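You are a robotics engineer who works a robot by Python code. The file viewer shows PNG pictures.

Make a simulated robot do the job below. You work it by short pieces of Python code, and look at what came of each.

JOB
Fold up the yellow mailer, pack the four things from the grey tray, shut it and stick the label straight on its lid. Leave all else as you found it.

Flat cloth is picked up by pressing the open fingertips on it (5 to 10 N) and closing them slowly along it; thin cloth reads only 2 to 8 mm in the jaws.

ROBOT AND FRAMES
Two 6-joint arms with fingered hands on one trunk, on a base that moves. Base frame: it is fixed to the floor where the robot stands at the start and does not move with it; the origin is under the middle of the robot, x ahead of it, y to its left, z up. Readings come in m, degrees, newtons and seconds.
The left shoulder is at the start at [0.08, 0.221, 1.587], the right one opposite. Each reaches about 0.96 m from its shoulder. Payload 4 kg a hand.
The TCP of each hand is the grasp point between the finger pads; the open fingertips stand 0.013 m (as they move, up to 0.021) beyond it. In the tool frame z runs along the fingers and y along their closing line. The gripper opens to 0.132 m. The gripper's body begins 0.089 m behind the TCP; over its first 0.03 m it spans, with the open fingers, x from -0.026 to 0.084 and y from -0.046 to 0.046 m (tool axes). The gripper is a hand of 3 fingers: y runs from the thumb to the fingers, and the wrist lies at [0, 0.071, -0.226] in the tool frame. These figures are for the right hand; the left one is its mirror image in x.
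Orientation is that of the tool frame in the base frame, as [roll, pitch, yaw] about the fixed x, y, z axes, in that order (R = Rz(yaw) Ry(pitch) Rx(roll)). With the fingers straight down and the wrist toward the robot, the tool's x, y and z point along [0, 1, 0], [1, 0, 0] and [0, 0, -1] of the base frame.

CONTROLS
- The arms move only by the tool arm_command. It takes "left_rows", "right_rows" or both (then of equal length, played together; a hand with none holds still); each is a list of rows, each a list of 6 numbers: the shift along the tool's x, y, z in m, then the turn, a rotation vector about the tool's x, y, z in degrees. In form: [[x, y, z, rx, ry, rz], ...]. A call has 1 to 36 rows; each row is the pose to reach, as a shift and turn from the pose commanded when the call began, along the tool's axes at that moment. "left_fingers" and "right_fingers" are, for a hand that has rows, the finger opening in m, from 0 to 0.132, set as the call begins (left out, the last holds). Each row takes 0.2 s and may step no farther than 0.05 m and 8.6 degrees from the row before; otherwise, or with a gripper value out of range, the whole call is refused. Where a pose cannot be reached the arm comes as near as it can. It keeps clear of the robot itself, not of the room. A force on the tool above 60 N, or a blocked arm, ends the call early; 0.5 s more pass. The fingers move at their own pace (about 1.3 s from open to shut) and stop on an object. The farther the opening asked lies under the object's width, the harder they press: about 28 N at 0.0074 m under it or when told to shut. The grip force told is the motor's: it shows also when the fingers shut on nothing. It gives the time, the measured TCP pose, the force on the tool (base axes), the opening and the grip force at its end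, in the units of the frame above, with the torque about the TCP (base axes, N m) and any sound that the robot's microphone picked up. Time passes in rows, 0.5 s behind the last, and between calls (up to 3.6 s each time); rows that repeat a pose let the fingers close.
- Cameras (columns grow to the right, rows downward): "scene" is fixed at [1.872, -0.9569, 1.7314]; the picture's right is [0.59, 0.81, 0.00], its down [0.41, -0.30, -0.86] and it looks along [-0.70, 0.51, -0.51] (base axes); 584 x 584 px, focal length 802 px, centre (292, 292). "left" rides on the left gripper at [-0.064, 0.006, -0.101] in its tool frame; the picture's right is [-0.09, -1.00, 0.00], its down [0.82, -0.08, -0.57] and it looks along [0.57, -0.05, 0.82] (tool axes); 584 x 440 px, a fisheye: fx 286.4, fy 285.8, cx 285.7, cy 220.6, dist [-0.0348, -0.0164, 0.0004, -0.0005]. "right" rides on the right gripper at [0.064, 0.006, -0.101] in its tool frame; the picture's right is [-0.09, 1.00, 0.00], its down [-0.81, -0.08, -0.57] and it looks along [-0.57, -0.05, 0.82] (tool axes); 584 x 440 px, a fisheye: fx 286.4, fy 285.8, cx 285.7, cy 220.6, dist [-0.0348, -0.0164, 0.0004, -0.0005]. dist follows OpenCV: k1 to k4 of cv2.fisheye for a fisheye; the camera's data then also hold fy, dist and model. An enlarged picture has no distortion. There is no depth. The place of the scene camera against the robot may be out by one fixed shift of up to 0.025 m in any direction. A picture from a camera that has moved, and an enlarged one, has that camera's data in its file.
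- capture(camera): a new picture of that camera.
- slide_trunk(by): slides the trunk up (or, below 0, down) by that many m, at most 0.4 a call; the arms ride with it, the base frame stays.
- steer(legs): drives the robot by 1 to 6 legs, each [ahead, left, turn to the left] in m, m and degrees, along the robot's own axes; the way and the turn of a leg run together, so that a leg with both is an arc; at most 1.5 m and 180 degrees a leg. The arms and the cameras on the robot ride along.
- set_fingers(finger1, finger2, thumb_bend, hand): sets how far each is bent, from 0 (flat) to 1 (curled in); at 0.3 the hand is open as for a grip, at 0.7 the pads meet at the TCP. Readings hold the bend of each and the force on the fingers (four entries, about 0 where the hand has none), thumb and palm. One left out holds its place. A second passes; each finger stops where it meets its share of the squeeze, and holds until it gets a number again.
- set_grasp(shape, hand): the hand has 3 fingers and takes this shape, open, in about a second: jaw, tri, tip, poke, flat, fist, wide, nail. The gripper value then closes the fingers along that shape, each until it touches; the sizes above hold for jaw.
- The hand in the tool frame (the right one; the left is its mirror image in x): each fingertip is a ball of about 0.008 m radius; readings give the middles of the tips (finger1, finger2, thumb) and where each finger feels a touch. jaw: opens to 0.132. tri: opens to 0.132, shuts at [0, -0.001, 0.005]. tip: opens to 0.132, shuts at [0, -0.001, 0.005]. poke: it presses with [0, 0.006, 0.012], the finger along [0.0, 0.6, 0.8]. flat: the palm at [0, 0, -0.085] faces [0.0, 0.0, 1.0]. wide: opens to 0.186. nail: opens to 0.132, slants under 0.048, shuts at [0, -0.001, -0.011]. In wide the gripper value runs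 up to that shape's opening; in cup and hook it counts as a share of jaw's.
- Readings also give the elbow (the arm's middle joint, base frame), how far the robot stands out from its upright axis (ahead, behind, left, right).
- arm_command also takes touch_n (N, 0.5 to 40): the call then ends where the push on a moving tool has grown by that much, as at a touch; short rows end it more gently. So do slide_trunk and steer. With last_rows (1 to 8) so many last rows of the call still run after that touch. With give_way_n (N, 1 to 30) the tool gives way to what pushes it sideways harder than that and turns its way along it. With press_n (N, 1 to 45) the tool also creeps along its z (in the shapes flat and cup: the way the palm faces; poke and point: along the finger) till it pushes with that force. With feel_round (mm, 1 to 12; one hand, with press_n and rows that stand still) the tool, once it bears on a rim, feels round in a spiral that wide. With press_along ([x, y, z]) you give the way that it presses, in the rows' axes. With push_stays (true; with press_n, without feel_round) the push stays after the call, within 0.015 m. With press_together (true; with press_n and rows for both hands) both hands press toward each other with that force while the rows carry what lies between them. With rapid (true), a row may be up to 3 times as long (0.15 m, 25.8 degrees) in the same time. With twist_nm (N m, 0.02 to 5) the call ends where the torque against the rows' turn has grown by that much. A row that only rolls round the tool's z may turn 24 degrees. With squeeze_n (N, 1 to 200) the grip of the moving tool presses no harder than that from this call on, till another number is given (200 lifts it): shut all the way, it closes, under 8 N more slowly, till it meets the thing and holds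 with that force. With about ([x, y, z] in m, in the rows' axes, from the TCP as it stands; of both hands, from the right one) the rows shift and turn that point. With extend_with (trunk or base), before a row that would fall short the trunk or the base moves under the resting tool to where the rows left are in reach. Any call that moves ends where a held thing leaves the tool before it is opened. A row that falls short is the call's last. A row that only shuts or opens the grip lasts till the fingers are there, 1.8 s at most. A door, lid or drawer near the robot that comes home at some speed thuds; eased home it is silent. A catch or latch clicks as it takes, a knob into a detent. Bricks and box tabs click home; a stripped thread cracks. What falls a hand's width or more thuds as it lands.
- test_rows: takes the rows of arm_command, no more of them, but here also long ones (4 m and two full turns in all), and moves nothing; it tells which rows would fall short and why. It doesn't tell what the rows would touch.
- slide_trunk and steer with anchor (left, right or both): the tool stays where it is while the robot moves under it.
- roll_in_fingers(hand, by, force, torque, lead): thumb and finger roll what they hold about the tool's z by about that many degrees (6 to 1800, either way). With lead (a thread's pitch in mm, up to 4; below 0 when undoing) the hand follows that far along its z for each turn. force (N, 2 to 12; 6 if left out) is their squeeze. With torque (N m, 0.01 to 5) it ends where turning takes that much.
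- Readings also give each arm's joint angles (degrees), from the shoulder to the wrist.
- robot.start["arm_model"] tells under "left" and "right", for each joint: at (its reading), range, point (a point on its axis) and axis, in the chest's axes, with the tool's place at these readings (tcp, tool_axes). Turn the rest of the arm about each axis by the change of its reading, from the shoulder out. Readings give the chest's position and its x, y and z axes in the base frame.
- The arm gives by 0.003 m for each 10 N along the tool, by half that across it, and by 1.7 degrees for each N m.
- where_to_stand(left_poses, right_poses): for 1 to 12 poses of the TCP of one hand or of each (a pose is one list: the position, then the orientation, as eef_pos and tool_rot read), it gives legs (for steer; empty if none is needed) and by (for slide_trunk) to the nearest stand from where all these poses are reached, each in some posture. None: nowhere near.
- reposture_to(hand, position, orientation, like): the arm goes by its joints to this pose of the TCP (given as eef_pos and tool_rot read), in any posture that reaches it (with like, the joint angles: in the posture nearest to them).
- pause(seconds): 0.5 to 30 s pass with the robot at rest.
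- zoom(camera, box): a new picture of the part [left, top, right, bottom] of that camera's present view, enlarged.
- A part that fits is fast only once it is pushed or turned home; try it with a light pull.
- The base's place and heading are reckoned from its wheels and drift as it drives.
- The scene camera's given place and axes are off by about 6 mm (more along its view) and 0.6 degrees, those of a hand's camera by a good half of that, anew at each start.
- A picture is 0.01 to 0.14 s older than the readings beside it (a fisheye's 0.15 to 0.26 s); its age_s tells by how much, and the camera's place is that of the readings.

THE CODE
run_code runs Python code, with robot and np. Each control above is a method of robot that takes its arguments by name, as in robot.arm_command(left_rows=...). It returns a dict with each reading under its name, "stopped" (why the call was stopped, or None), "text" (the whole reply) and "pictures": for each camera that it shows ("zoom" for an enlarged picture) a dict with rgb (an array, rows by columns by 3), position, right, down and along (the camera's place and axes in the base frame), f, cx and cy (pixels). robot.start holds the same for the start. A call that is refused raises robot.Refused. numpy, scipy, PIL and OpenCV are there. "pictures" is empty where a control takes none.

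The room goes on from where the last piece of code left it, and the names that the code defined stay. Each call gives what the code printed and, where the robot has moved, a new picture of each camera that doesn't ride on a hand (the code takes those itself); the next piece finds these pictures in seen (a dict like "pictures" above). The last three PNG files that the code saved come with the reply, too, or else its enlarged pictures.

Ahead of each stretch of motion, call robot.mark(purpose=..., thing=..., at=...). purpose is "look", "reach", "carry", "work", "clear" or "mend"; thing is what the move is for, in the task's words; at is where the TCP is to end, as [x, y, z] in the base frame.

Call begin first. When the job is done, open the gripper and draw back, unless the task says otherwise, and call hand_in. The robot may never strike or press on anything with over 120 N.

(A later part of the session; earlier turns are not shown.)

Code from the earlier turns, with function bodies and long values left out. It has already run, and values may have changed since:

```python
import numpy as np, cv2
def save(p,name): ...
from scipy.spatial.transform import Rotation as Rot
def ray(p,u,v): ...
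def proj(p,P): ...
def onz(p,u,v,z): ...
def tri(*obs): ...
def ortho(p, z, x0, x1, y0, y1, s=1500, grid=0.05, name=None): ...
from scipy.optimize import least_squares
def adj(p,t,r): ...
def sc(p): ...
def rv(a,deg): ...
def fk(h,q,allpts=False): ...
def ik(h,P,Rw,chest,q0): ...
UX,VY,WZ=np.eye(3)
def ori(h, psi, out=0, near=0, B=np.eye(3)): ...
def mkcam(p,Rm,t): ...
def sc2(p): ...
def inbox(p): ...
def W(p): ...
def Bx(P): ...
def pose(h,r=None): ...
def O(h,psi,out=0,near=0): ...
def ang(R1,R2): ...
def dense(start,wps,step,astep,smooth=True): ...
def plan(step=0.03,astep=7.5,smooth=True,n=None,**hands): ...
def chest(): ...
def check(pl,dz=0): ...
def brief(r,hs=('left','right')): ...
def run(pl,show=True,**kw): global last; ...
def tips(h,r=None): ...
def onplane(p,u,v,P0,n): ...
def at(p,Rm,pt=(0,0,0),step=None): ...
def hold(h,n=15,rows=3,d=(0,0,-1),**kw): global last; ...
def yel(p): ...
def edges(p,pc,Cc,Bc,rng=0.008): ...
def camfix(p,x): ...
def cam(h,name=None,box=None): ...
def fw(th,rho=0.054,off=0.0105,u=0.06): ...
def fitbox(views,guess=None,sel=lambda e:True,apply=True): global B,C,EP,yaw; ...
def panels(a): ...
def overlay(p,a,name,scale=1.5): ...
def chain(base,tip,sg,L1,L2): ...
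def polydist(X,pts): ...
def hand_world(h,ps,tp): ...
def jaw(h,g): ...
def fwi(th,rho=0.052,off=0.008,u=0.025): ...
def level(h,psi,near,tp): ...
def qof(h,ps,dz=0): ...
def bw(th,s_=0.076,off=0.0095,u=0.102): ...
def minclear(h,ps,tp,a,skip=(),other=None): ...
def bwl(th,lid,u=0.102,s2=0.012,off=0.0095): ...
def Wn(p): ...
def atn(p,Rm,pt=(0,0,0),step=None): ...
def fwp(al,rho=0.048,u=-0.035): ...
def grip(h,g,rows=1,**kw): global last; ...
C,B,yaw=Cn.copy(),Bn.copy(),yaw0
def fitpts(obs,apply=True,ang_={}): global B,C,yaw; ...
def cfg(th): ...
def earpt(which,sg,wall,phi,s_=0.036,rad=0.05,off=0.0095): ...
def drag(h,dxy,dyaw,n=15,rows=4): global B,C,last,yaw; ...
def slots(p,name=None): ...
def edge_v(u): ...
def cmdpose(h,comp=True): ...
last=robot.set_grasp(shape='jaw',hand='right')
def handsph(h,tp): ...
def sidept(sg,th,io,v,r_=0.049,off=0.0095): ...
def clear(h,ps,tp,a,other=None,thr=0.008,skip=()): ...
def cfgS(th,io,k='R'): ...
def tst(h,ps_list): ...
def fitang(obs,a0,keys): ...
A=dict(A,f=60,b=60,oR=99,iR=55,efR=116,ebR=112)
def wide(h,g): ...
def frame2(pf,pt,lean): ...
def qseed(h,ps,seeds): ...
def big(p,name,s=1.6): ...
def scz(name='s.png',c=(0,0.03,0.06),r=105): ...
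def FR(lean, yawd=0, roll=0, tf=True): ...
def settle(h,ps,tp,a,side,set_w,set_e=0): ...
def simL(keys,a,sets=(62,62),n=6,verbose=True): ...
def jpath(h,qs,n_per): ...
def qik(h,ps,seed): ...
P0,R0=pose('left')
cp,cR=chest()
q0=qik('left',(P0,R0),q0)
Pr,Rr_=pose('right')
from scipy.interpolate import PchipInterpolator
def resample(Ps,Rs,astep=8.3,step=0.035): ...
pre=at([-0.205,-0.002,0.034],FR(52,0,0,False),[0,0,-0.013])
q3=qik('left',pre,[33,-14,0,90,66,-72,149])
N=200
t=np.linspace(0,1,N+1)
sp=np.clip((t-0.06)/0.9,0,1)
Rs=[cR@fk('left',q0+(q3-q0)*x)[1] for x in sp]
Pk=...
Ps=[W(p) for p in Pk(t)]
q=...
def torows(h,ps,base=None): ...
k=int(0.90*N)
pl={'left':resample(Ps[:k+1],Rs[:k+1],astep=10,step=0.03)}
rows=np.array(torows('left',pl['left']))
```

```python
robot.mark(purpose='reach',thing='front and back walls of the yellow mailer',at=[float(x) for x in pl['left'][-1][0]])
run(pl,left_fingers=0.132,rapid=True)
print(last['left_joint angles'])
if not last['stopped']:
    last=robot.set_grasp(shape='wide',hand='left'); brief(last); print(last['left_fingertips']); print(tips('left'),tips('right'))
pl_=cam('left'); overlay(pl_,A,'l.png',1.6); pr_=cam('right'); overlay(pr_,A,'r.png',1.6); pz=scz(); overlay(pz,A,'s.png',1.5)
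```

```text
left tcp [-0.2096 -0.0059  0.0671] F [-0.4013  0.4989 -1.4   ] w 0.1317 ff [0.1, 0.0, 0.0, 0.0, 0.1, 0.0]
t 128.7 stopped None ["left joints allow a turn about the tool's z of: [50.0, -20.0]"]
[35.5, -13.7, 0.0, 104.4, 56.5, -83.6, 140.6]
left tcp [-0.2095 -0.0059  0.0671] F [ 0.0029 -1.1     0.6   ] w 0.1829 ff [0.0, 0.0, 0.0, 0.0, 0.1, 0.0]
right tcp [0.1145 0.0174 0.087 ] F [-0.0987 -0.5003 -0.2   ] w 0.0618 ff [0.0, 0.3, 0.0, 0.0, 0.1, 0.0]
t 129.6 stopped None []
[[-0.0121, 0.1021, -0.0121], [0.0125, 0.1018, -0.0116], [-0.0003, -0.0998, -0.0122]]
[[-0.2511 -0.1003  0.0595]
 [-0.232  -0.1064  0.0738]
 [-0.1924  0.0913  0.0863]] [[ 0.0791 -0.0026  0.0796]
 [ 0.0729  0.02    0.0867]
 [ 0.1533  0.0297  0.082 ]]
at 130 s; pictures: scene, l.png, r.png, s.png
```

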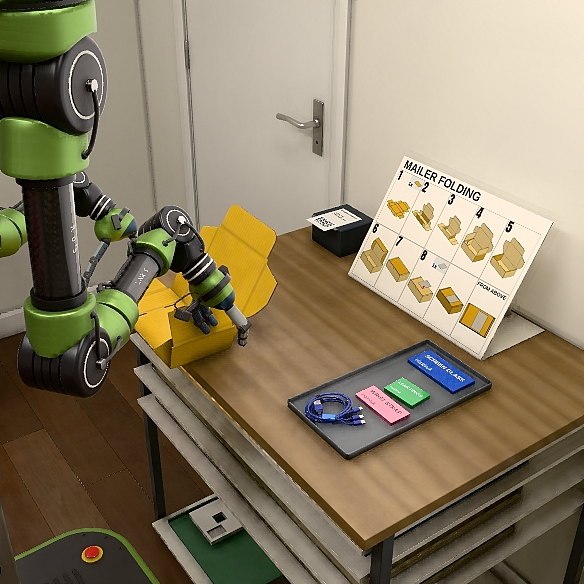

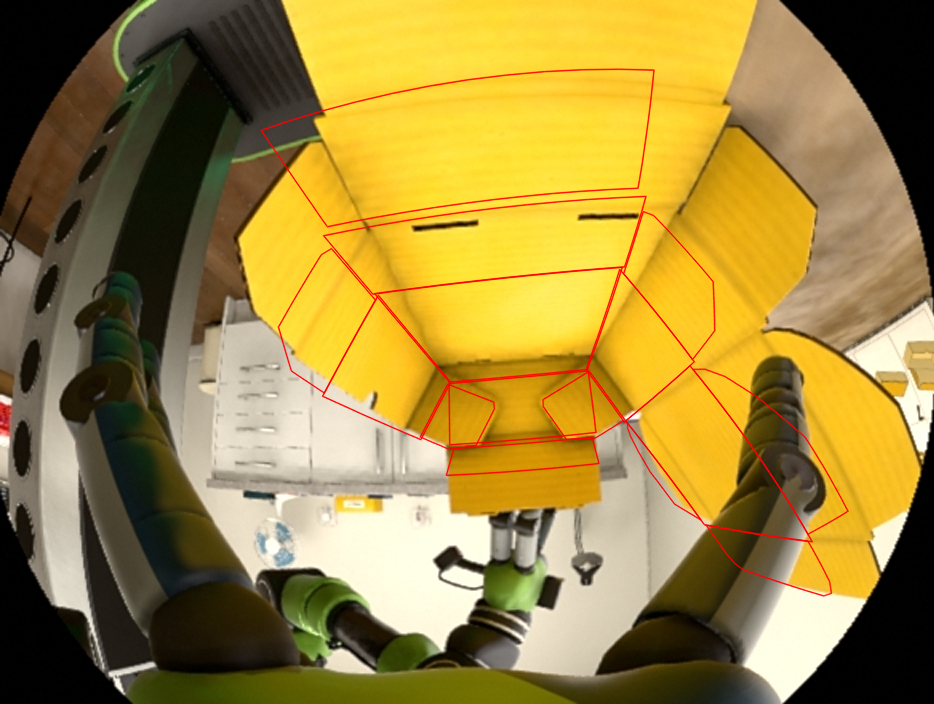

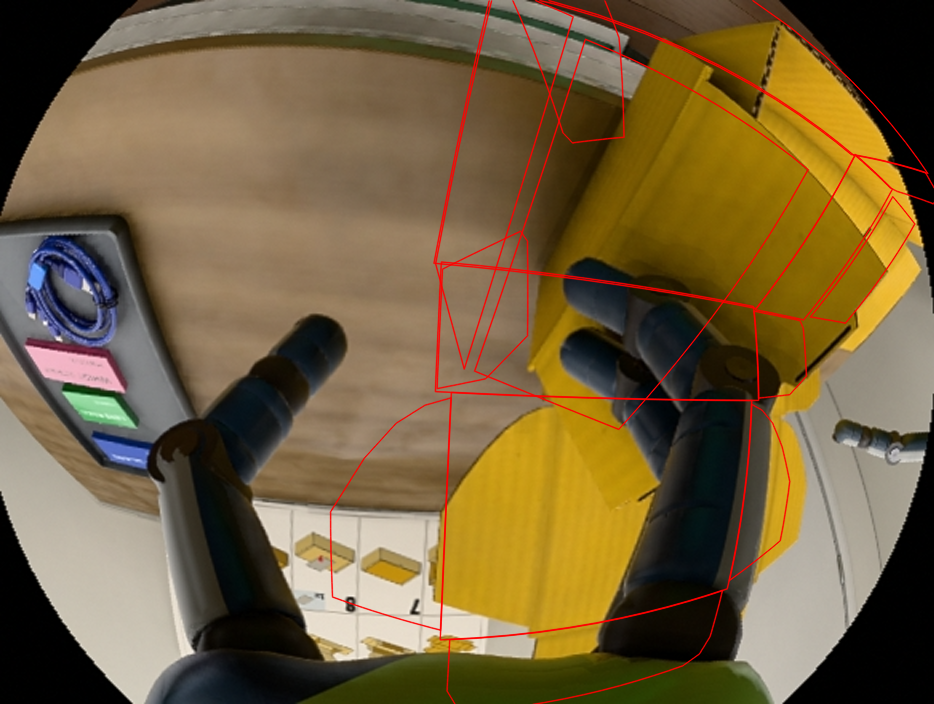

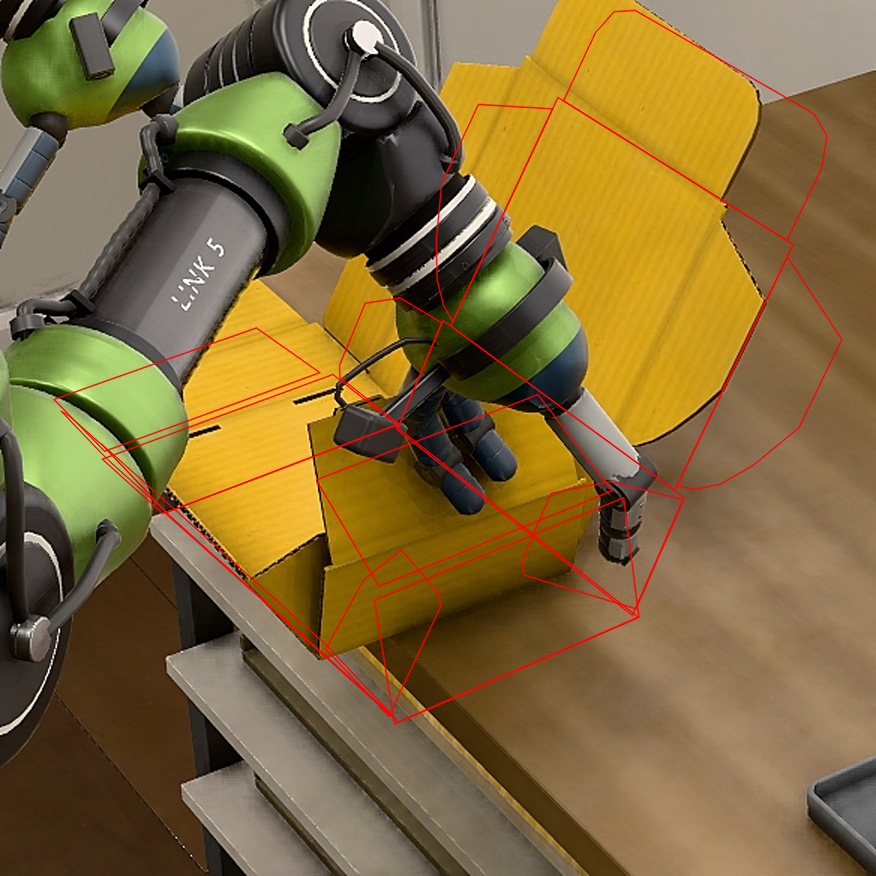

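```python
big(pl_,'l.png',2.0); big(pr_,'r.png',2.0); pz=scz('s.png',c=(-0.06,0.02,0.04),r=95)
for u,v in ((445/1.6,226/1.6),(608/1.6,216/1.6)): print(Bx(onz(pl_,u,v,C[2])))
```

```text
[-0.164  -0.0161  0.    ]
[-0.159   0.0538  0.    ]
at 130 s; pictures: l.png, r.png, s.png
```

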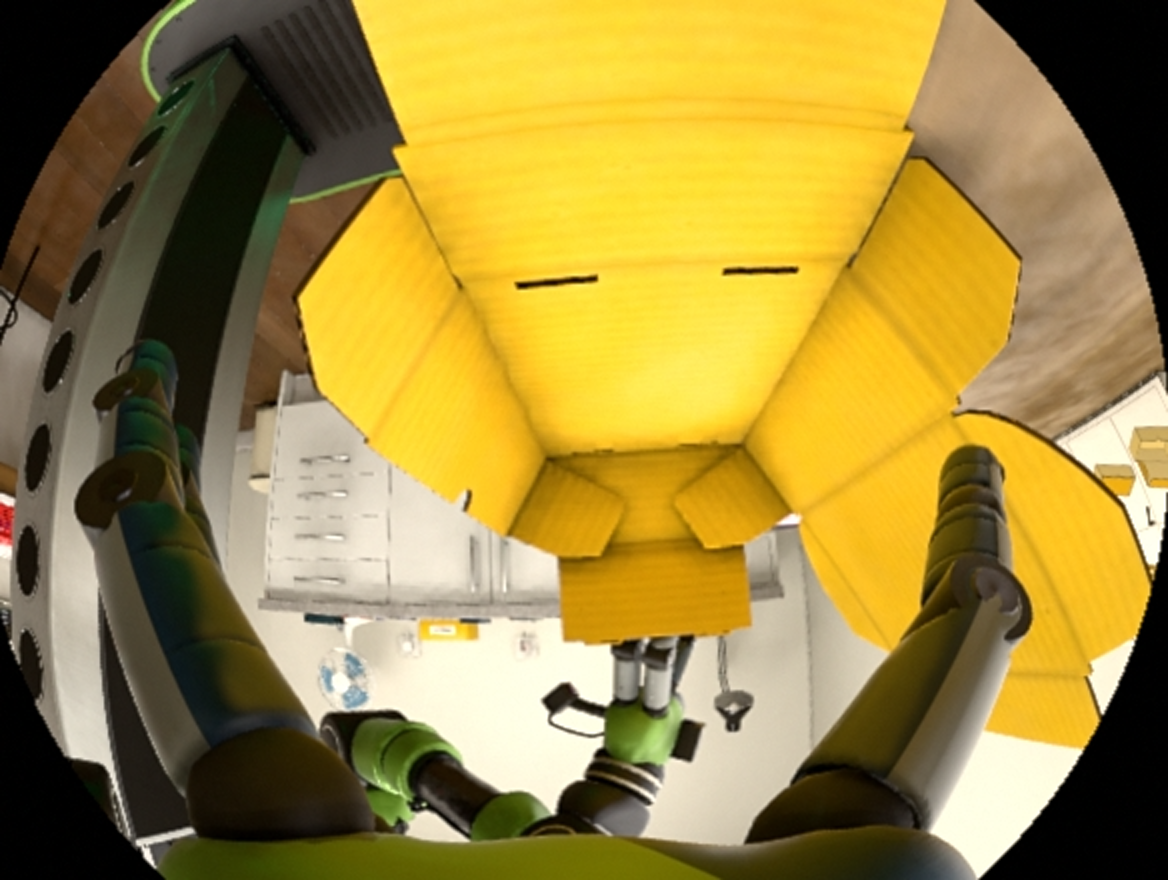

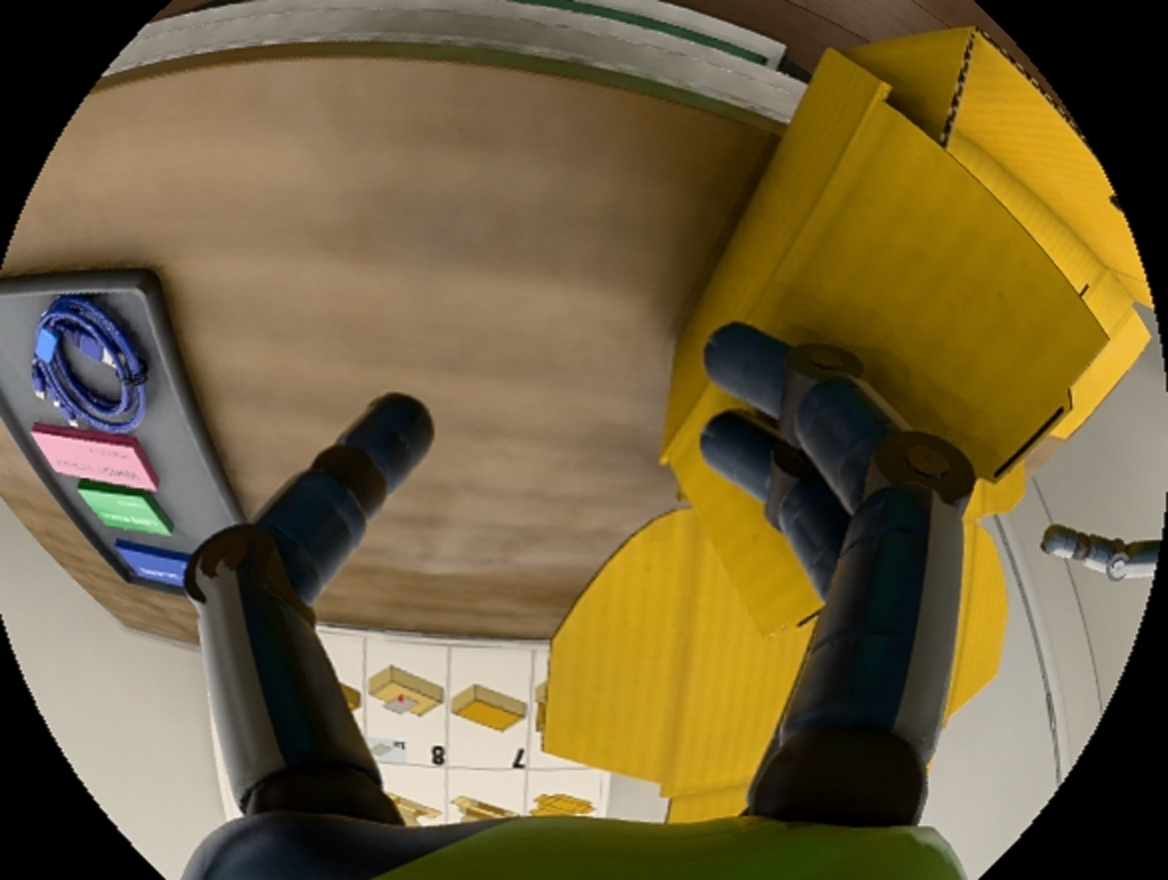

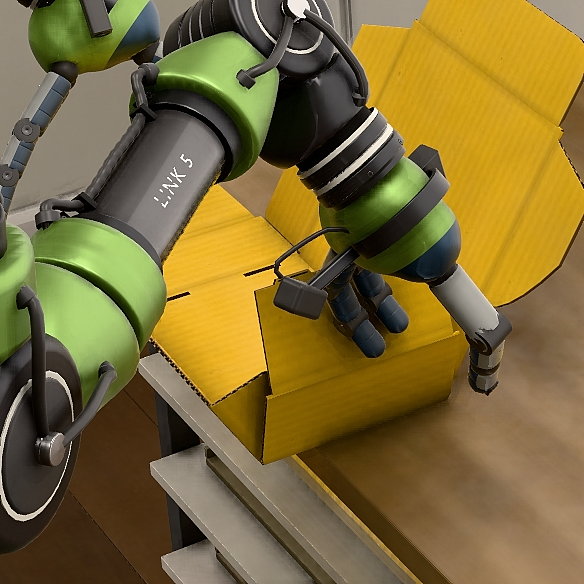

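```python
def fitall(obs,a0,keys,pose_=True,apply=True):
    # obs: (picture,u,v,panel,index) or (picture,u,v,None,(u,v,w))
    global C,B,yaw
    def res(x):
        Cc=np.array([x[0],x[1],C[2]]) if pose_ else C; Bc=rv(WZ,x[2]) if pose_ else B
        a=dict(a0,**dict(zip(keys,x[3:]))); P_=panels(a)
        return np.concatenate([proj(p,Cc+Bc@(P_[n][i] if n else np.array(i,float)))-np.array([u,v]) for p,u,v,n,i in obs]+[np.zeros(3)])
    s=least_squares(res,[C[0],C[1],yaw]+[a0.get(k,0) for k in keys],x_scale=[0.001,0.001,1]+[1]*len(keys),loss='soft_l1'); x=s.x
    Cn=np.array([x[0],x[1],C[2]]); print('shift',Bx(Cn),'turn',round(x[2]-yaw,2),'C',Cn,'yaw',round(x[2],2),dict(zip(keys,np.round(x[3:],1))),np.round(s.fun[:-3],1))
    if apply and pose_: C=Cn; yaw=x[2]; B=rv(WZ,yaw)
    return dict(a0,**dict(zip(keys,[float(v) for v in x[3:]])))
def px(p,s,L): return [(p,(u+0.5)/s-0.5,(v+0.5)/s-0.5,n,i) for u,v,n,i in L]
C=W([-0.059,0.012,0]); yaw=-4; B=rv(WZ,yaw)
obs=px(pl_,2,[(557,283,None,(-.1025,-.0355,0)),(760,271,None,(-.1025,.0355,0)),(297,298,'efL',3),(368,442,'efL',5),(510,535,'f',2),(1020,262,'ebL',3),(958,400,'ebL',5),(800,515,'b',2),(393,147,'oL',1),(913,131,'oL',2),(565,640,'iR',1),(751,627,'iR',2),(625,508,'efR',2),(602,556,'efR',3),(675,500,'ebR',2),(706,548,'ebR',3)])
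obs+=px(pz,1,[(262,463,'oR',0),(268,396,'oR',1),(254,290,'iR',1),(450,397,'oR',3)])
obs+=px(pr_,2,[(890,87,'oR',1),(663,460,'oR',2),(1109,337,'iR',1),(765,636,'iR',2),(975,27,'f',2)])
A=fitall(obs,dict(A,oR=75,iR=40,efR=85,ebR=85,efL=0,ebL=0),['f','b','efL','ebL','oR','iR','efR','ebR'])
overlay(pl_,A,'l.png',1.6); overlay(pr_,A,'r.png',1.6); overlay(pz,A,'s.png',1.5)
print(tips('left'),tips('right'),[edge_v(u) for u in (-.2,0,.2)])
```

```text
shift [-0.0013 -0.0021  0.    ] turn -1.22 C [ 0.6415 -0.3294  0.8037] yaw -5.22 {'f': np.float64(61.2), 'b': np.float64(59.2), 'efL': np.float64(0.2), 'ebL': np.float64(0.5), 'oR': np.float64(75.9), 'iR': np.float64(31.8), 'efR': np.float64(82.9), 'ebR': np.float64(93.1)} [-0.9 -1.3  1.1 -0.7  0.1 -0.3  0.3  0.3 -3.9  1.7  0.9  0.8 -0.8  0.  -2.6  0.  -1.2  0.6  1.9  1.6 -2.1  1.6 -0.3  0.9 -0.8 -0.9 -1.2 -0.3  0.1  1.1  0.8
 -0.2  0.9 -2.8 -1.  -4.7  3.1 -4.   0.2 -2.6 -0.7 -1.4  1.5  0.8 -2.5 -3.3  0.7 -0.6 -2.9  0.2]
[[-0.1802 -0.1267  0.0595]
 [-0.1607 -0.131   0.0738]
 [-0.1386  0.0694  0.0863]] [[ 0.1401 -0.0002  0.0796]
 [ 0.1319  0.0218  0.0867]
 [ 0.2112  0.0385  0.082 ]] [np.float64(-0.044944967600648776), np.float64(-0.03770125482071374), np.float64(-0.030457542040778687)]
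at 130 s; pictures: l.png, r.png, s.png
```

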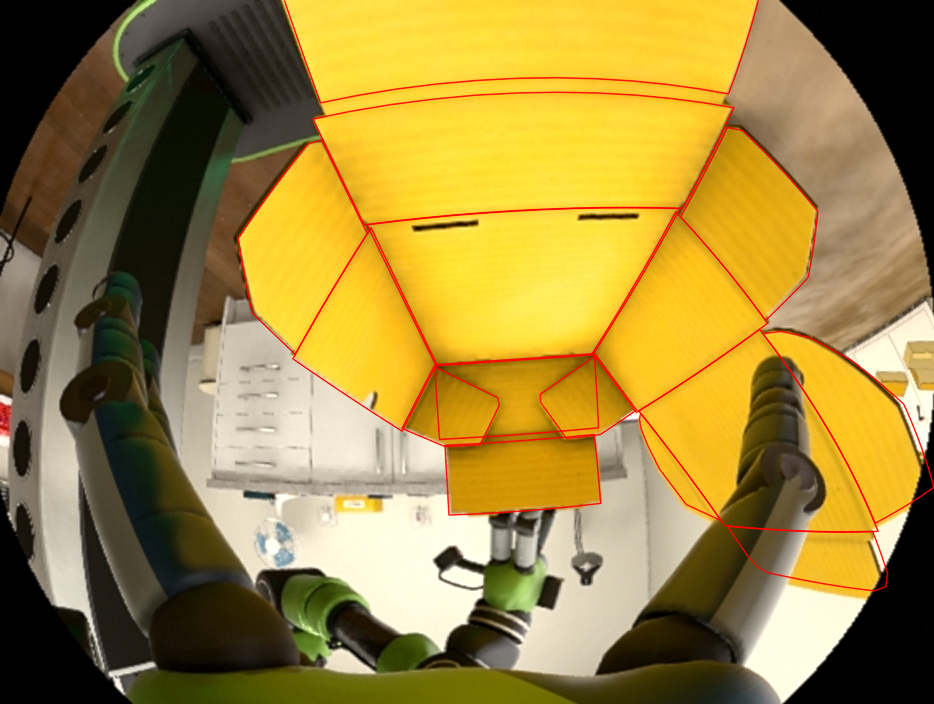

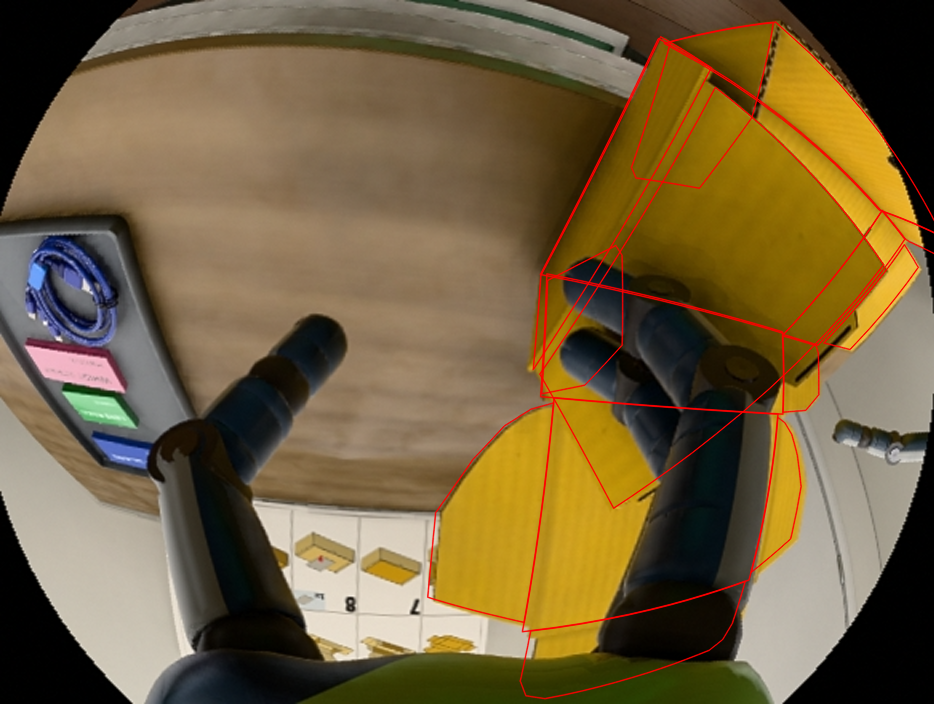

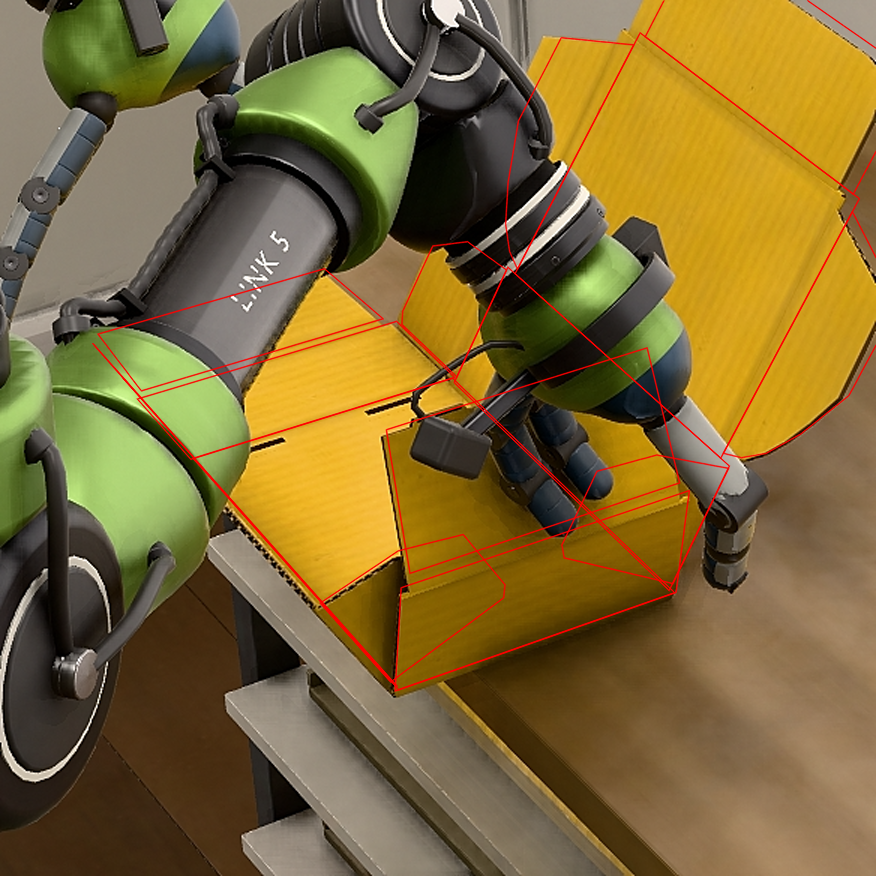

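```python
ps_=cam('scene'); print('table corners',onz(ps_,133,329,C[2]-0.002),onz(ps_,366,541,C[2]-0.002))
TW=last['left_fingertips']
def LP(u,v,w,lean=52,yw=0,roll=0,z=-0.012): return at([u,v,w],FR(lean,yw,roll,False),[0,0.001,z])
P0,R0=pose('left')
wp=[LP(-0.192,-0.010,0.058,50,-2,3),LP(-0.186,-0.003,0.034),LP(-0.168,-0.002,0.027)]
pl=plan(left=wp,step=0.016,astep=4.5); check(pl)
for i,ps in enumerate(pl['left']): print(i,np.round(Bx(ps[0]),3),clear('left',ps,TW,A,thr=0.014))
```

```text
table corners [ 0.5733 -0.397   0.8017] [ 1.3002 -0.4047  0.8017]
left rows 7 err 0.0 min margin (28, array([ 38.,  -4.,   0.,  82.,  63., -80., 144.])) end [ 38.  -4.   0.  82.  63. -80. 144.]
every row is in reach
left fingertips at the last pose, as now bent (base frame): [[0.456, -0.416, 0.821], [0.471, -0.417, 0.84], [0.482, -0.216, 0.829]]
0 [-0.163 -0.023  0.066] 
1 [-0.174 -0.017  0.061] 
2 [-0.181 -0.012  0.056] 
3 [-0.183 -0.008  0.048] 
4 [-0.18  -0.003  0.034] thT/ebL:13
5 [-0.173 -0.002  0.024] f2T/efL:8 f2d/efL:9 thT/ebL:10 thd/ebL:12
6 [-0.159 -0.001  0.02 ] f2d/efL:-1 thd/ebL:0 f2T/efL:6 thT/ebL:6 f1d/efL:12 cam/table:14
at 130 s; pictures: scene
```

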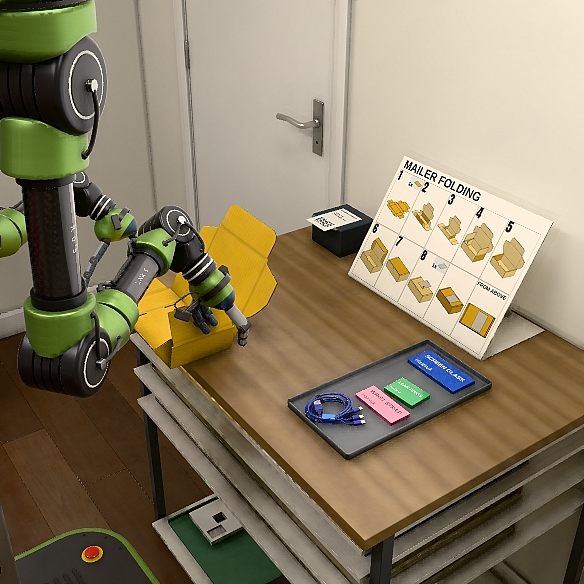

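```python
robot.mark(purpose='reach',thing='front and back walls of the yellow mailer',at=[float(x) for x in wp[-1][0]])
run(pl); print(tips('left'))
pl_=cam('left'); overlay(pl_,A,'l.png',1.8); pz=scz('s.png',c=(-0.04,0.02,0.04),r=105)
```

```text
left tcp [-0.1593 -0.0025  0.018 ] F [ 0.0637 -0.6971  0.    ] w 0.183 ff [0.0, 0.1, 0.1, 0.0, 0.2, 0.0]
t 131.6 stopped None ["left joints allow a turn about the tool's z of: [60.0, -20.0]"]
[[-0.1759 -0.1047  0.0167]
 [-0.1613 -0.1043  0.036 ]
 [-0.1694  0.0973  0.0244]]
at 132 s; pictures: scene, l.png, s.png
```

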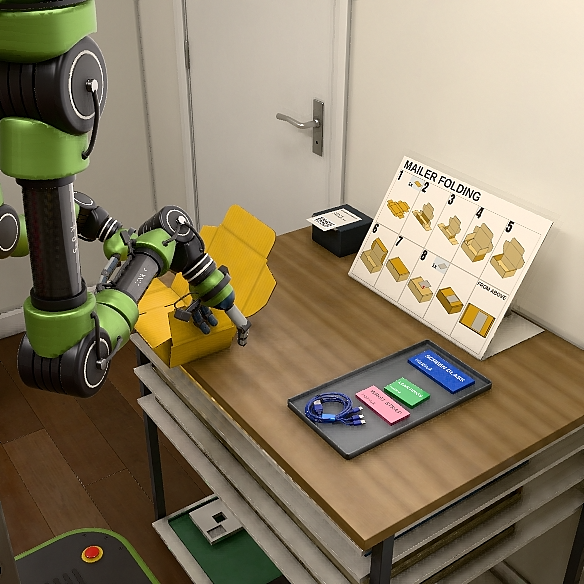

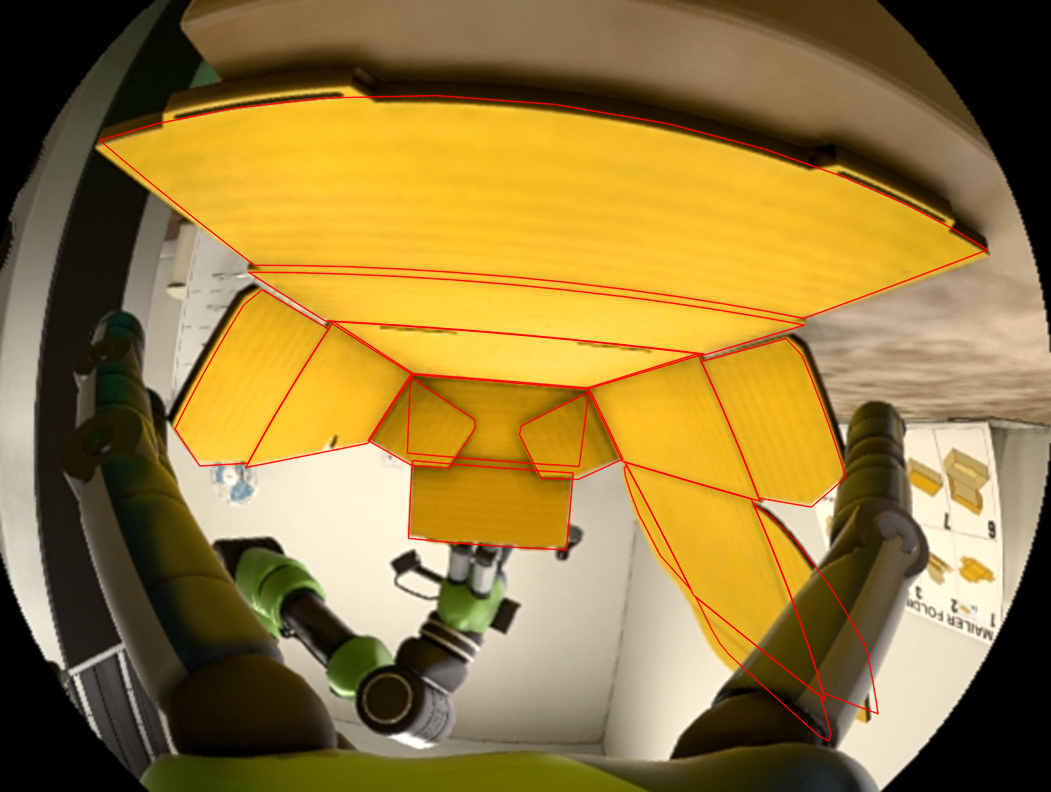

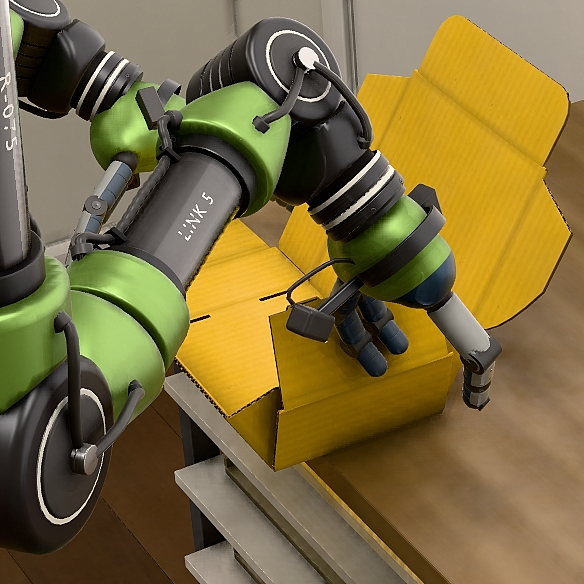

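```python
wp=[LP(-0.167,-0.001,0.031,z=-0.012),LP(-0.155,-0.001,0.034,z=-0.006),LP(-0.105,-0.001,0.037,z=-0.004)]
wp=[wp[0]+(0.002,),wp[1]+(0.007,),wp[2]+(0.009,)]
pl=plan(left=wp); print([np.round(Bx(p[0]),3) for p in pl['left']])
robot.mark(purpose='work',thing='front and back walls of the yellow mailer',at=[float(x) for x in wp[-1][0]])
run(pl,left_fingers=0.162); brief(last,['right']); print(tips('left'),last['left_fingertips'])
pl_=cam('left'); big(pl_,'l.png',2); pr_=cam('right'); big(pr_,'r.png',2); pz=scz('s.png',c=(-0.0,0.02,0.04),r=105)
```

```text
[array([-0.159, -0.001,  0.019]), array([-0.159, -0.001,  0.02 ]), array([-0.158, -0.   ,  0.022]), array([-0.156,  0.   ,  0.026]), array([-0.151,  0.   ,  0.03 ]), array([-0.145,  0.   ,  0.032]), array([-0.138,  0.   ,  0.033]), array([-0.13 ,  0.   ,  0.033]), array([-0.122,  0.   ,  0.034]), array([-0.112,  0.   ,  0.034]), array([-0.102,  0.   ,  0.035])]
left tcp [-0.1014  0.0007  0.0358] F [-1.9553 -0.5802 -0.1   ] w 0.1311 ff [0.0, 1.3, 0.0, 0.0, 1.0, 0.0]
t 134.3 stopped None ["left joints allow a turn about the tool's z of: [70.0, -10.0]"]
right tcp [0.1751 0.0231 0.0869] F [1.0227 0.8967 0.6   ] w 0.0614 ff [0.1, 2.2, 0.0, 0.0, 0.0, 0.0]
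t 134.3 stopped None ["left joints allow a turn about the tool's z of: [70.0, -10.0]"]
[[-0.1029 -0.0734  0.022 ]
 [-0.0896 -0.0754  0.0418]
 [-0.0978  0.0752  0.0334]] [[-0.0118, 0.0741, 0.0072], [0.012, 0.0761, 0.0055], [0.0004, -0.0745, 0.0045]]
at 134 s; pictures: scene, l.png, r.png, s.png
```

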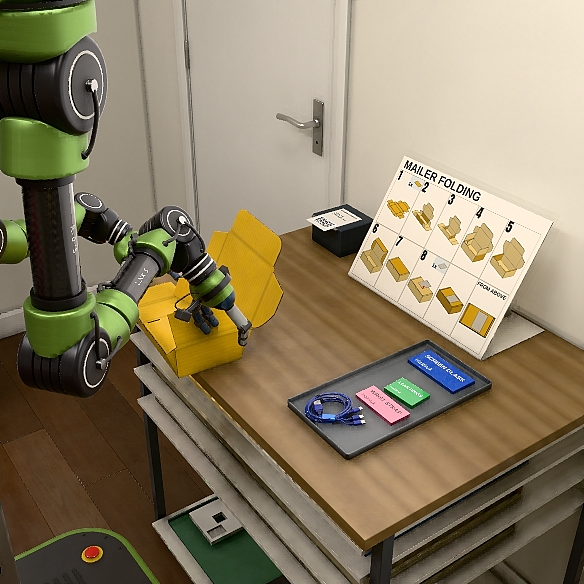

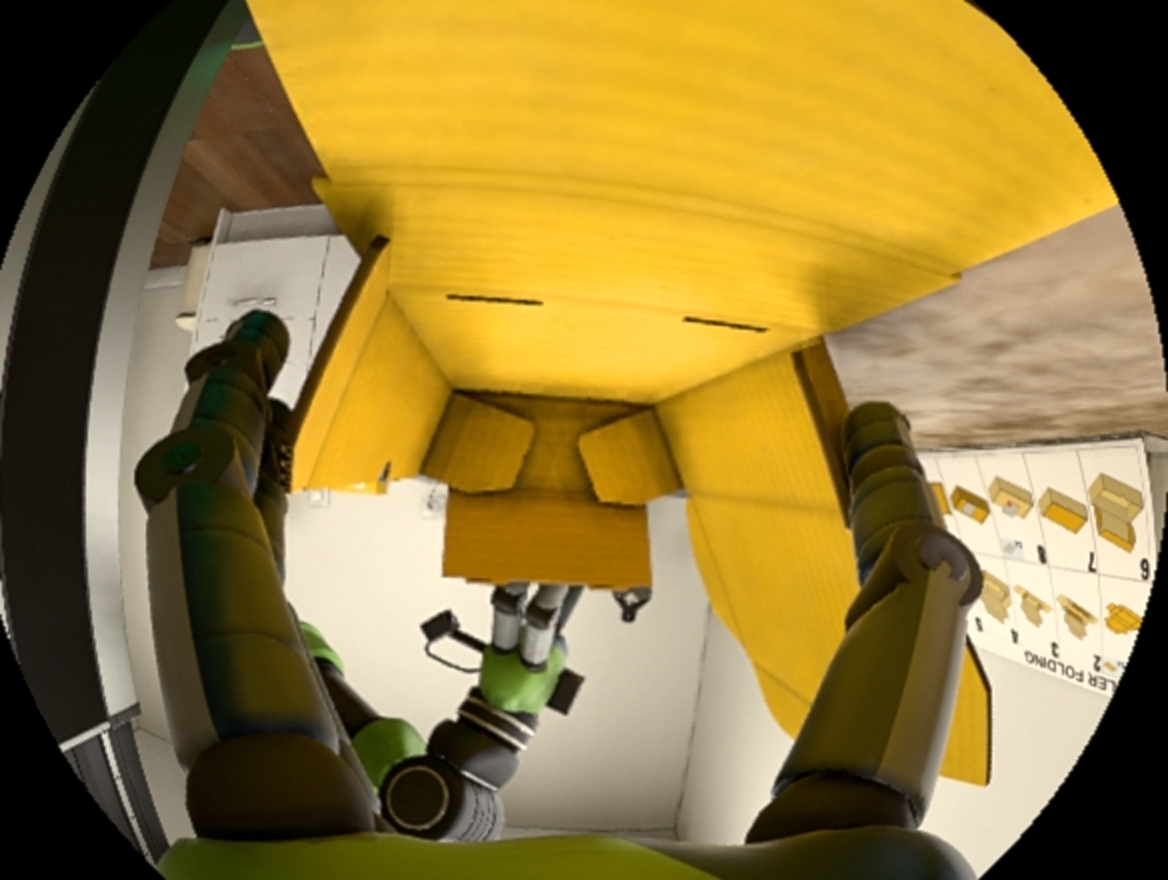

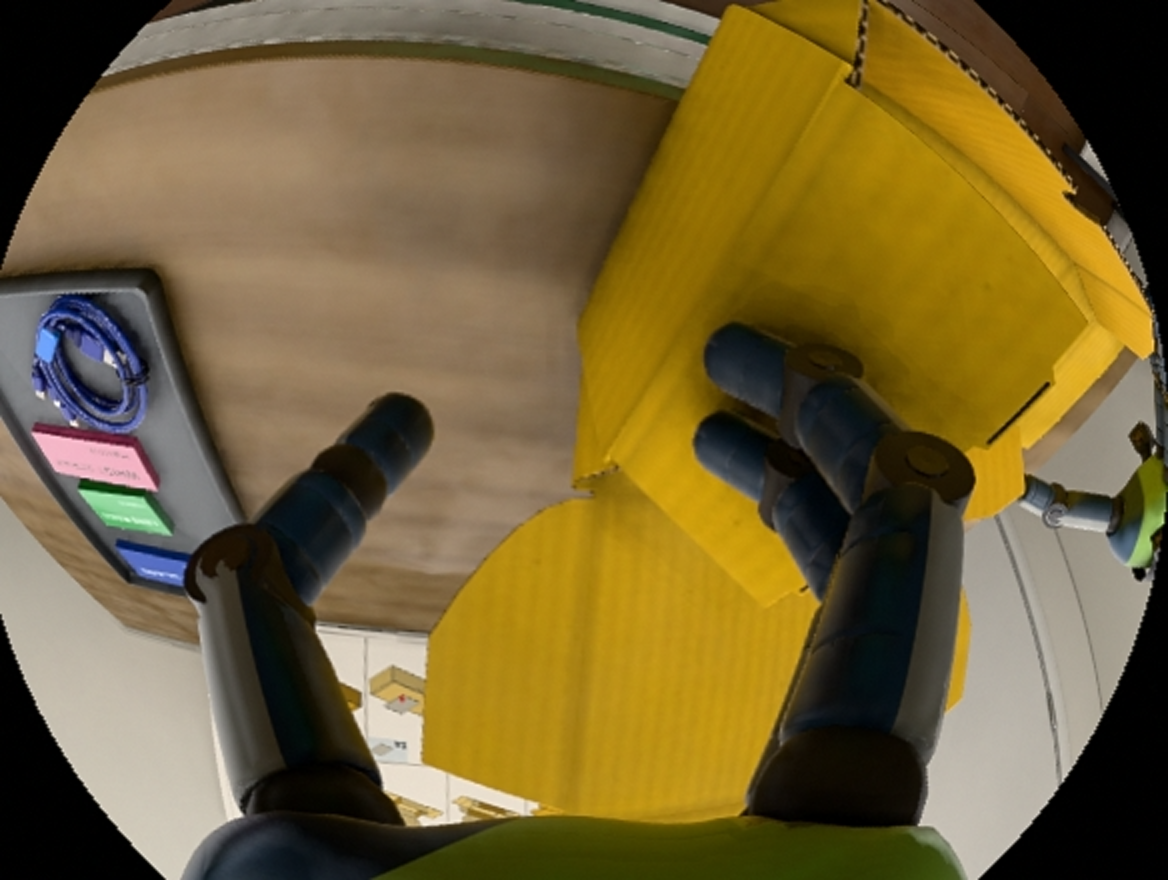

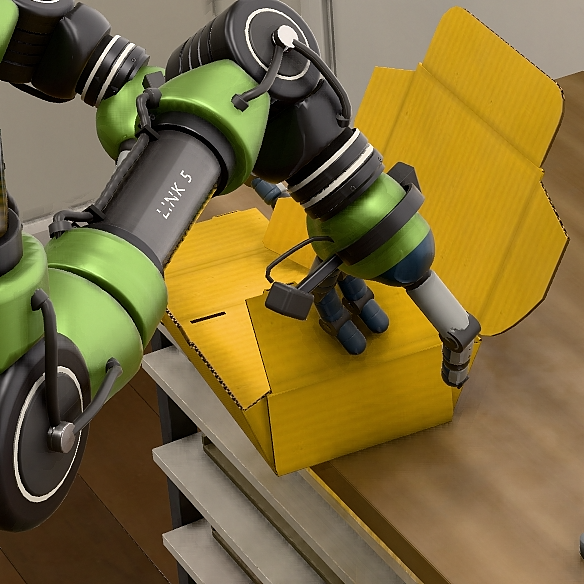

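```python
print(last['text'])
C=W([0.04,0,0]); 
obs=px(pl_,2,[(495,299,None,(-.1025,-.0355,0)),(726,324,None,(-.1025,.0355,0)),(421,476,'f',2),(688,494,'b',2),(312,179,'oL',1),(960,276,'oL',2),(444,576,'iR',1),(651,587,'iR',2),(534,425,'efR',2),(514,487,'efR',3),(578,440,'ebR',2),(601,501,'ebR',3),(376,240,'efL',1),(797,350,'ebL',1)])
obs+=px(pz,1,[(276,474,'oR',0),(267,397,'oR',1),(245,299,'iR',1),(453,422,'oR',3),(244,409,'f',2)])
obs+=px(pr_,2,[(730,5,'oR',0),(852,66,'oR',1),(608,460,'oR',2),(1089,323,'iR',1),(764,607,'iR',2),(577,320,'oR',3)])
A=fitall(obs,dict(A,oR=90,iR=40,efR=95,ebR=95,efL=30,ebL=30,f=70,b=70),['f','b','efL','ebL','oR','iR','efR','ebR'])
overlay(pl_,A,'l.png',1.6); overlay(pr_,A,'r.png',1.6)
print(tips('left'),tips('right'),[edge_v(u) for u in (-.2,0,.2)])
```

```text
clock: 134.3
left_eef_pos: [0.5405, -0.3195, 0.8395]
left_tool_rot: [-179.9, -52.2, -5.2]
left_wrist_force: [-2.0, -0.4, -0.1]
left_ft_torque: [-0.01, -0.05, 0.01]
left_gripper_width: 0.1311
left_finger_force: 0.3
left_shape: wide
left_bend: [0.3, 0.28, 0.31]
left_finger forces: [0.0, 1.3, 0.0, 0.0, 1.0, 0.0]
left_fingertips: [[-0.0118, 0.0741, 0.0072], [0.012, 0.0761, 0.0055], [0.0004, -0.0745, 0.0045]]
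left_touch: [-, [0.0125, 0.0641, -0.0153], [0.0052, -0.0697, 0.0057]]
left_joint angles: [30.3, -10.5, 0.0, 90.6, 63.6, -74.1, 150.3]
left_elbow: [0.5177, -0.6642, 1.076]
right_eef_pos: [0.8179, -0.3223, 0.8906]
right_tool_rot: [178.2, 17.7, -75.4]
right_wrist_force: [1.1, 0.8, 0.6]
right_ft_torque: [0.0, 0.05, 0.02]
right_gripper_width: 0.0614
right_finger_force: 0.0
right_shape: jaw
right_bend: [0.51, 0.52, 0.51]
right_finger forces: [0.1, 2.2, 0.0, 0.0, 0.0, 0.0]
right_fingertips: [[0.012, 0.0392, 0.0051], [-0.012, 0.0375, 0.0057], [-0.0003, -0.0408, 0.0041]]
right_touch: [-, [-0.014, 0.042, 0.0115], -]
right_joint angles: [-36.4, -13.1, 0.0, 114.7, -42.0, -98.1, -71.1]
right_elbow: [0.9715, -0.6872, 1.0744]
left joints allow a turn about the tool's z of: [70.0, -10.0]
trunk travel left (down, up): [-0.703, 0.137]
robot x, y, heading: [0.7189, -0.7223, 88.7]
stands out: [0.485, 0.29, 0.436, 0.322]
chest position: [0.7207, -0.7208, 1.45]
chest axes: [[0.0244, 0.9997, -0.0009], [-0.9997, 0.0244, -0.0002], [-0.0002, 0.001, 1.0]]
shift [-0.0001  0.0063  0.    ] turn -3.55 C [ 0.6817 -0.3267  0.8037] yaw -8.77 {'f': np.float64(71.6), 'b': np.float64(66.1), 'efL': np.float64(11.3), 'ebL': np.float64(39.1), 'oR': np.float64(96.4), 'iR': np.float64(33.8), 'efR': np.float64(101.6), 'ebR': np.float64(110.0)} [-0.8  0.3  0.5  0.7 -3.7  0.4 -2.3 -1.5 -0.7  3.3  0.6  3.9 -2.   1.  -0.5  0.8  0.   4.2 -1.2  0.3  0.9  1.4 -0.5 -1.1  0.4 -3.   0.1  0.2  0.7 -1.2 -0.5
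 -5.   2.7 -3.6  0.5 -4.9  0.8 -3.  -0.1 -2.1 -0.1 -1.3  0.7  0.  -1.3 -2.7  0.2 -0.3 -0.5  2.8]
[[-0.1375 -0.0885  0.022 ]
 [-0.1242 -0.0896  0.0418]
 [-0.1416  0.0602  0.0334]] [[0.1019 0.0001 0.0795]
 [0.0943 0.0219 0.0862]
 [0.1705 0.043  0.0818]] [np.float64(-0.062474757116883585), np.float64(-0.042784192629607316), np.float64(-0.023093628142331058)]
at 134 s; pictures: l.png, r.png
```

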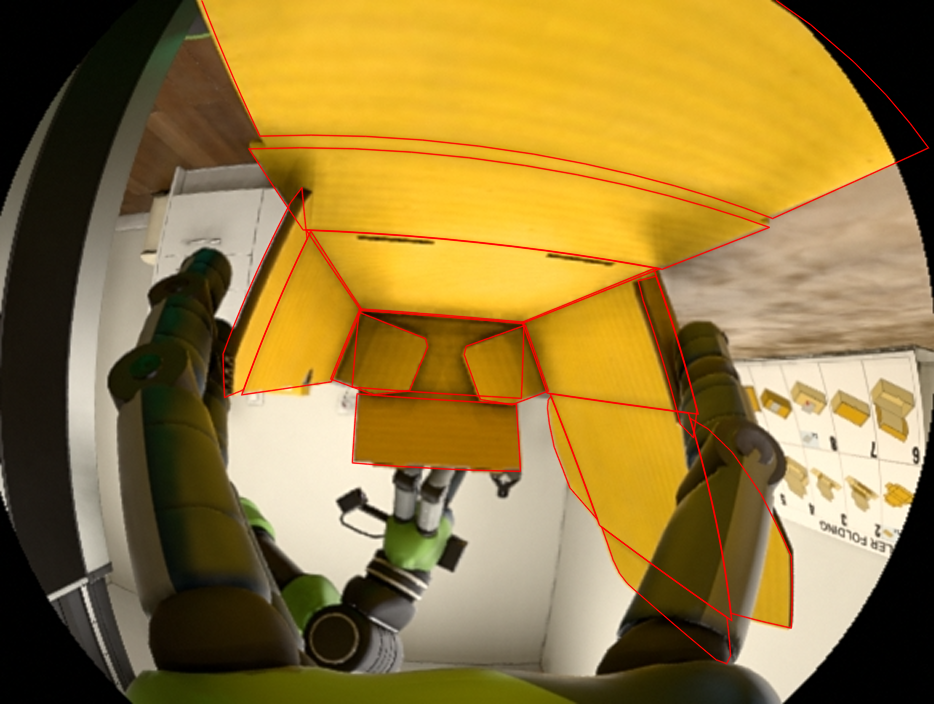

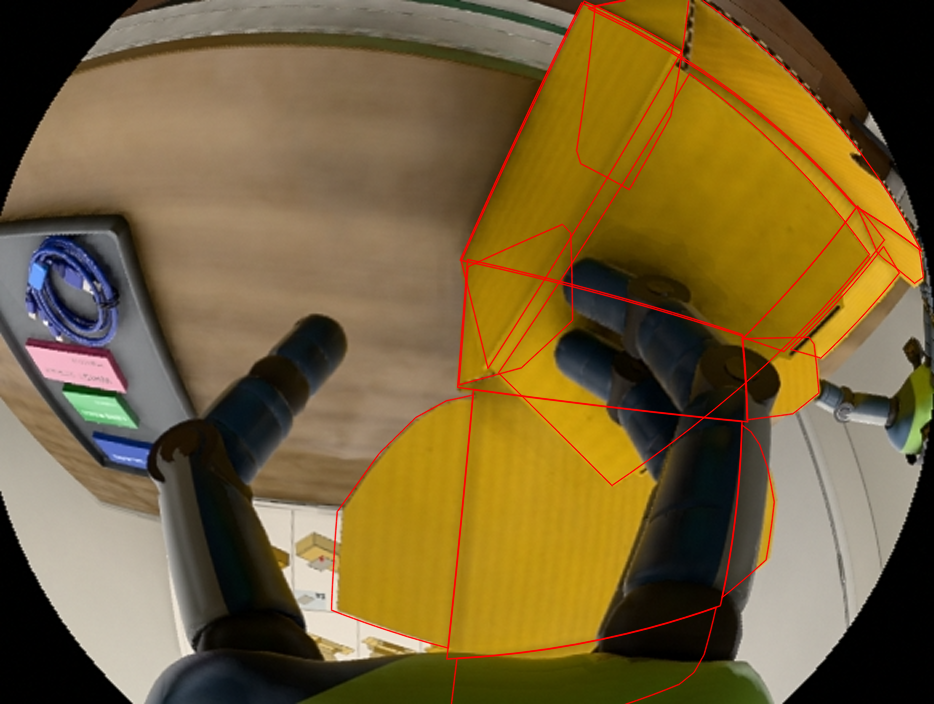

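```python
TR=last['right_fingertips']; FMr=(np.array(TR[0])+np.array(TR[1]))/2
print(Bx(pose('right')[0]+pose('right')[1]@FMr))
wp=[at([0.108,0.008,0.072],O('right',-73,10,17),FMr),at([0.1135,0.005,0.057],O('right',-78,14,16),FMr),at([0.116,0.003,0.038],O('right',-82,17,15),FMr)]
pl=plan(right=wp,step=0.009,astep=4); check(pl)
for ps in pl['right']: print(np.round([Bx(ps[0]+ps[1]@t) for t in TR],3).tolist(),clear('right',ps,TR,dict(A,oR=93,iR=20),thr=0.01))
```

```text
[0.0981 0.011  0.0829]
right rows 7 err 0.0 min margin (18, array([-35., -14.,   0., 114., -41., -97., -69.])) end [-28. -17.   0. 111. -30. -90. -60.]
every row is in reach
right fingertips at the last pose, as now bent (base frame): [[0.797, -0.355, 0.839], [0.798, -0.332, 0.845], [0.873, -0.339, 0.825]]
[[0.107, -0.002, 0.075], [0.1, 0.02, 0.081], [0.177, 0.038, 0.075]] f2d/iR:-7 f2T/iR:-6 f1d/iR:-3 f1T/iR:-3 f1T/oR:3 f2p/iR:4 f1p/iR:8
[[0.111, -0.003, 0.069], [0.105, 0.019, 0.076], [0.182, 0.034, 0.068]] f2d/iR:-4 f2T/iR:-4 f1d/iR:-2 f1T/iR:-1 f1T/oR:0 f2T/oR:5 f1d/oR:5
[[0.113, -0.005, 0.063], [0.108, 0.018, 0.07], [0.186, 0.031, 0.059]] f2d/iR:-3 f2T/iR:-3 f1d/iR:-2 f2T/oR:0 f1T/oR:0 f1d/oR:1 f1T/iR:3
[[0.115, -0.006, 0.056], [0.111, 0.017, 0.063], [0.188, 0.027, 0.049]] f2d/iR:-3 f2T/oR:-2 f1d/oR:-1 f1d/iR:-1 f2d/oR:1 f2T/iR:1 f1T/oR:1
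[[0.116, -0.007, 0.05], [0.113, 0.016, 0.056], [0.19, 0.024, 0.039]] f2d/oR:-3 f2d/iR:-3 f1d/iR:-2 f1d/oR:-1 f2T/oR:-1 f1T/oR:2 f2T/iR:7
[[0.117, -0.008, 0.042], [0.114, 0.015, 0.049], [0.191, 0.022, 0.03]] f2d/iR:-3 f2d/oR:-3 f1d/oR:-2 f2T/oR:0 f1d/iR:2 f1T/oR:2 f2p/iR:9
[[0.117, -0.009, 0.035], [0.115, 0.015, 0.041], [0.191, 0.02, 0.02]] f2d/oR:-4 f1d/oR:-2 f2T/oR:1 f2d/iR:1 f1T/oR:2 f1d/iR:2 f1p/iR:7
at 134 s; pictures: scene
```

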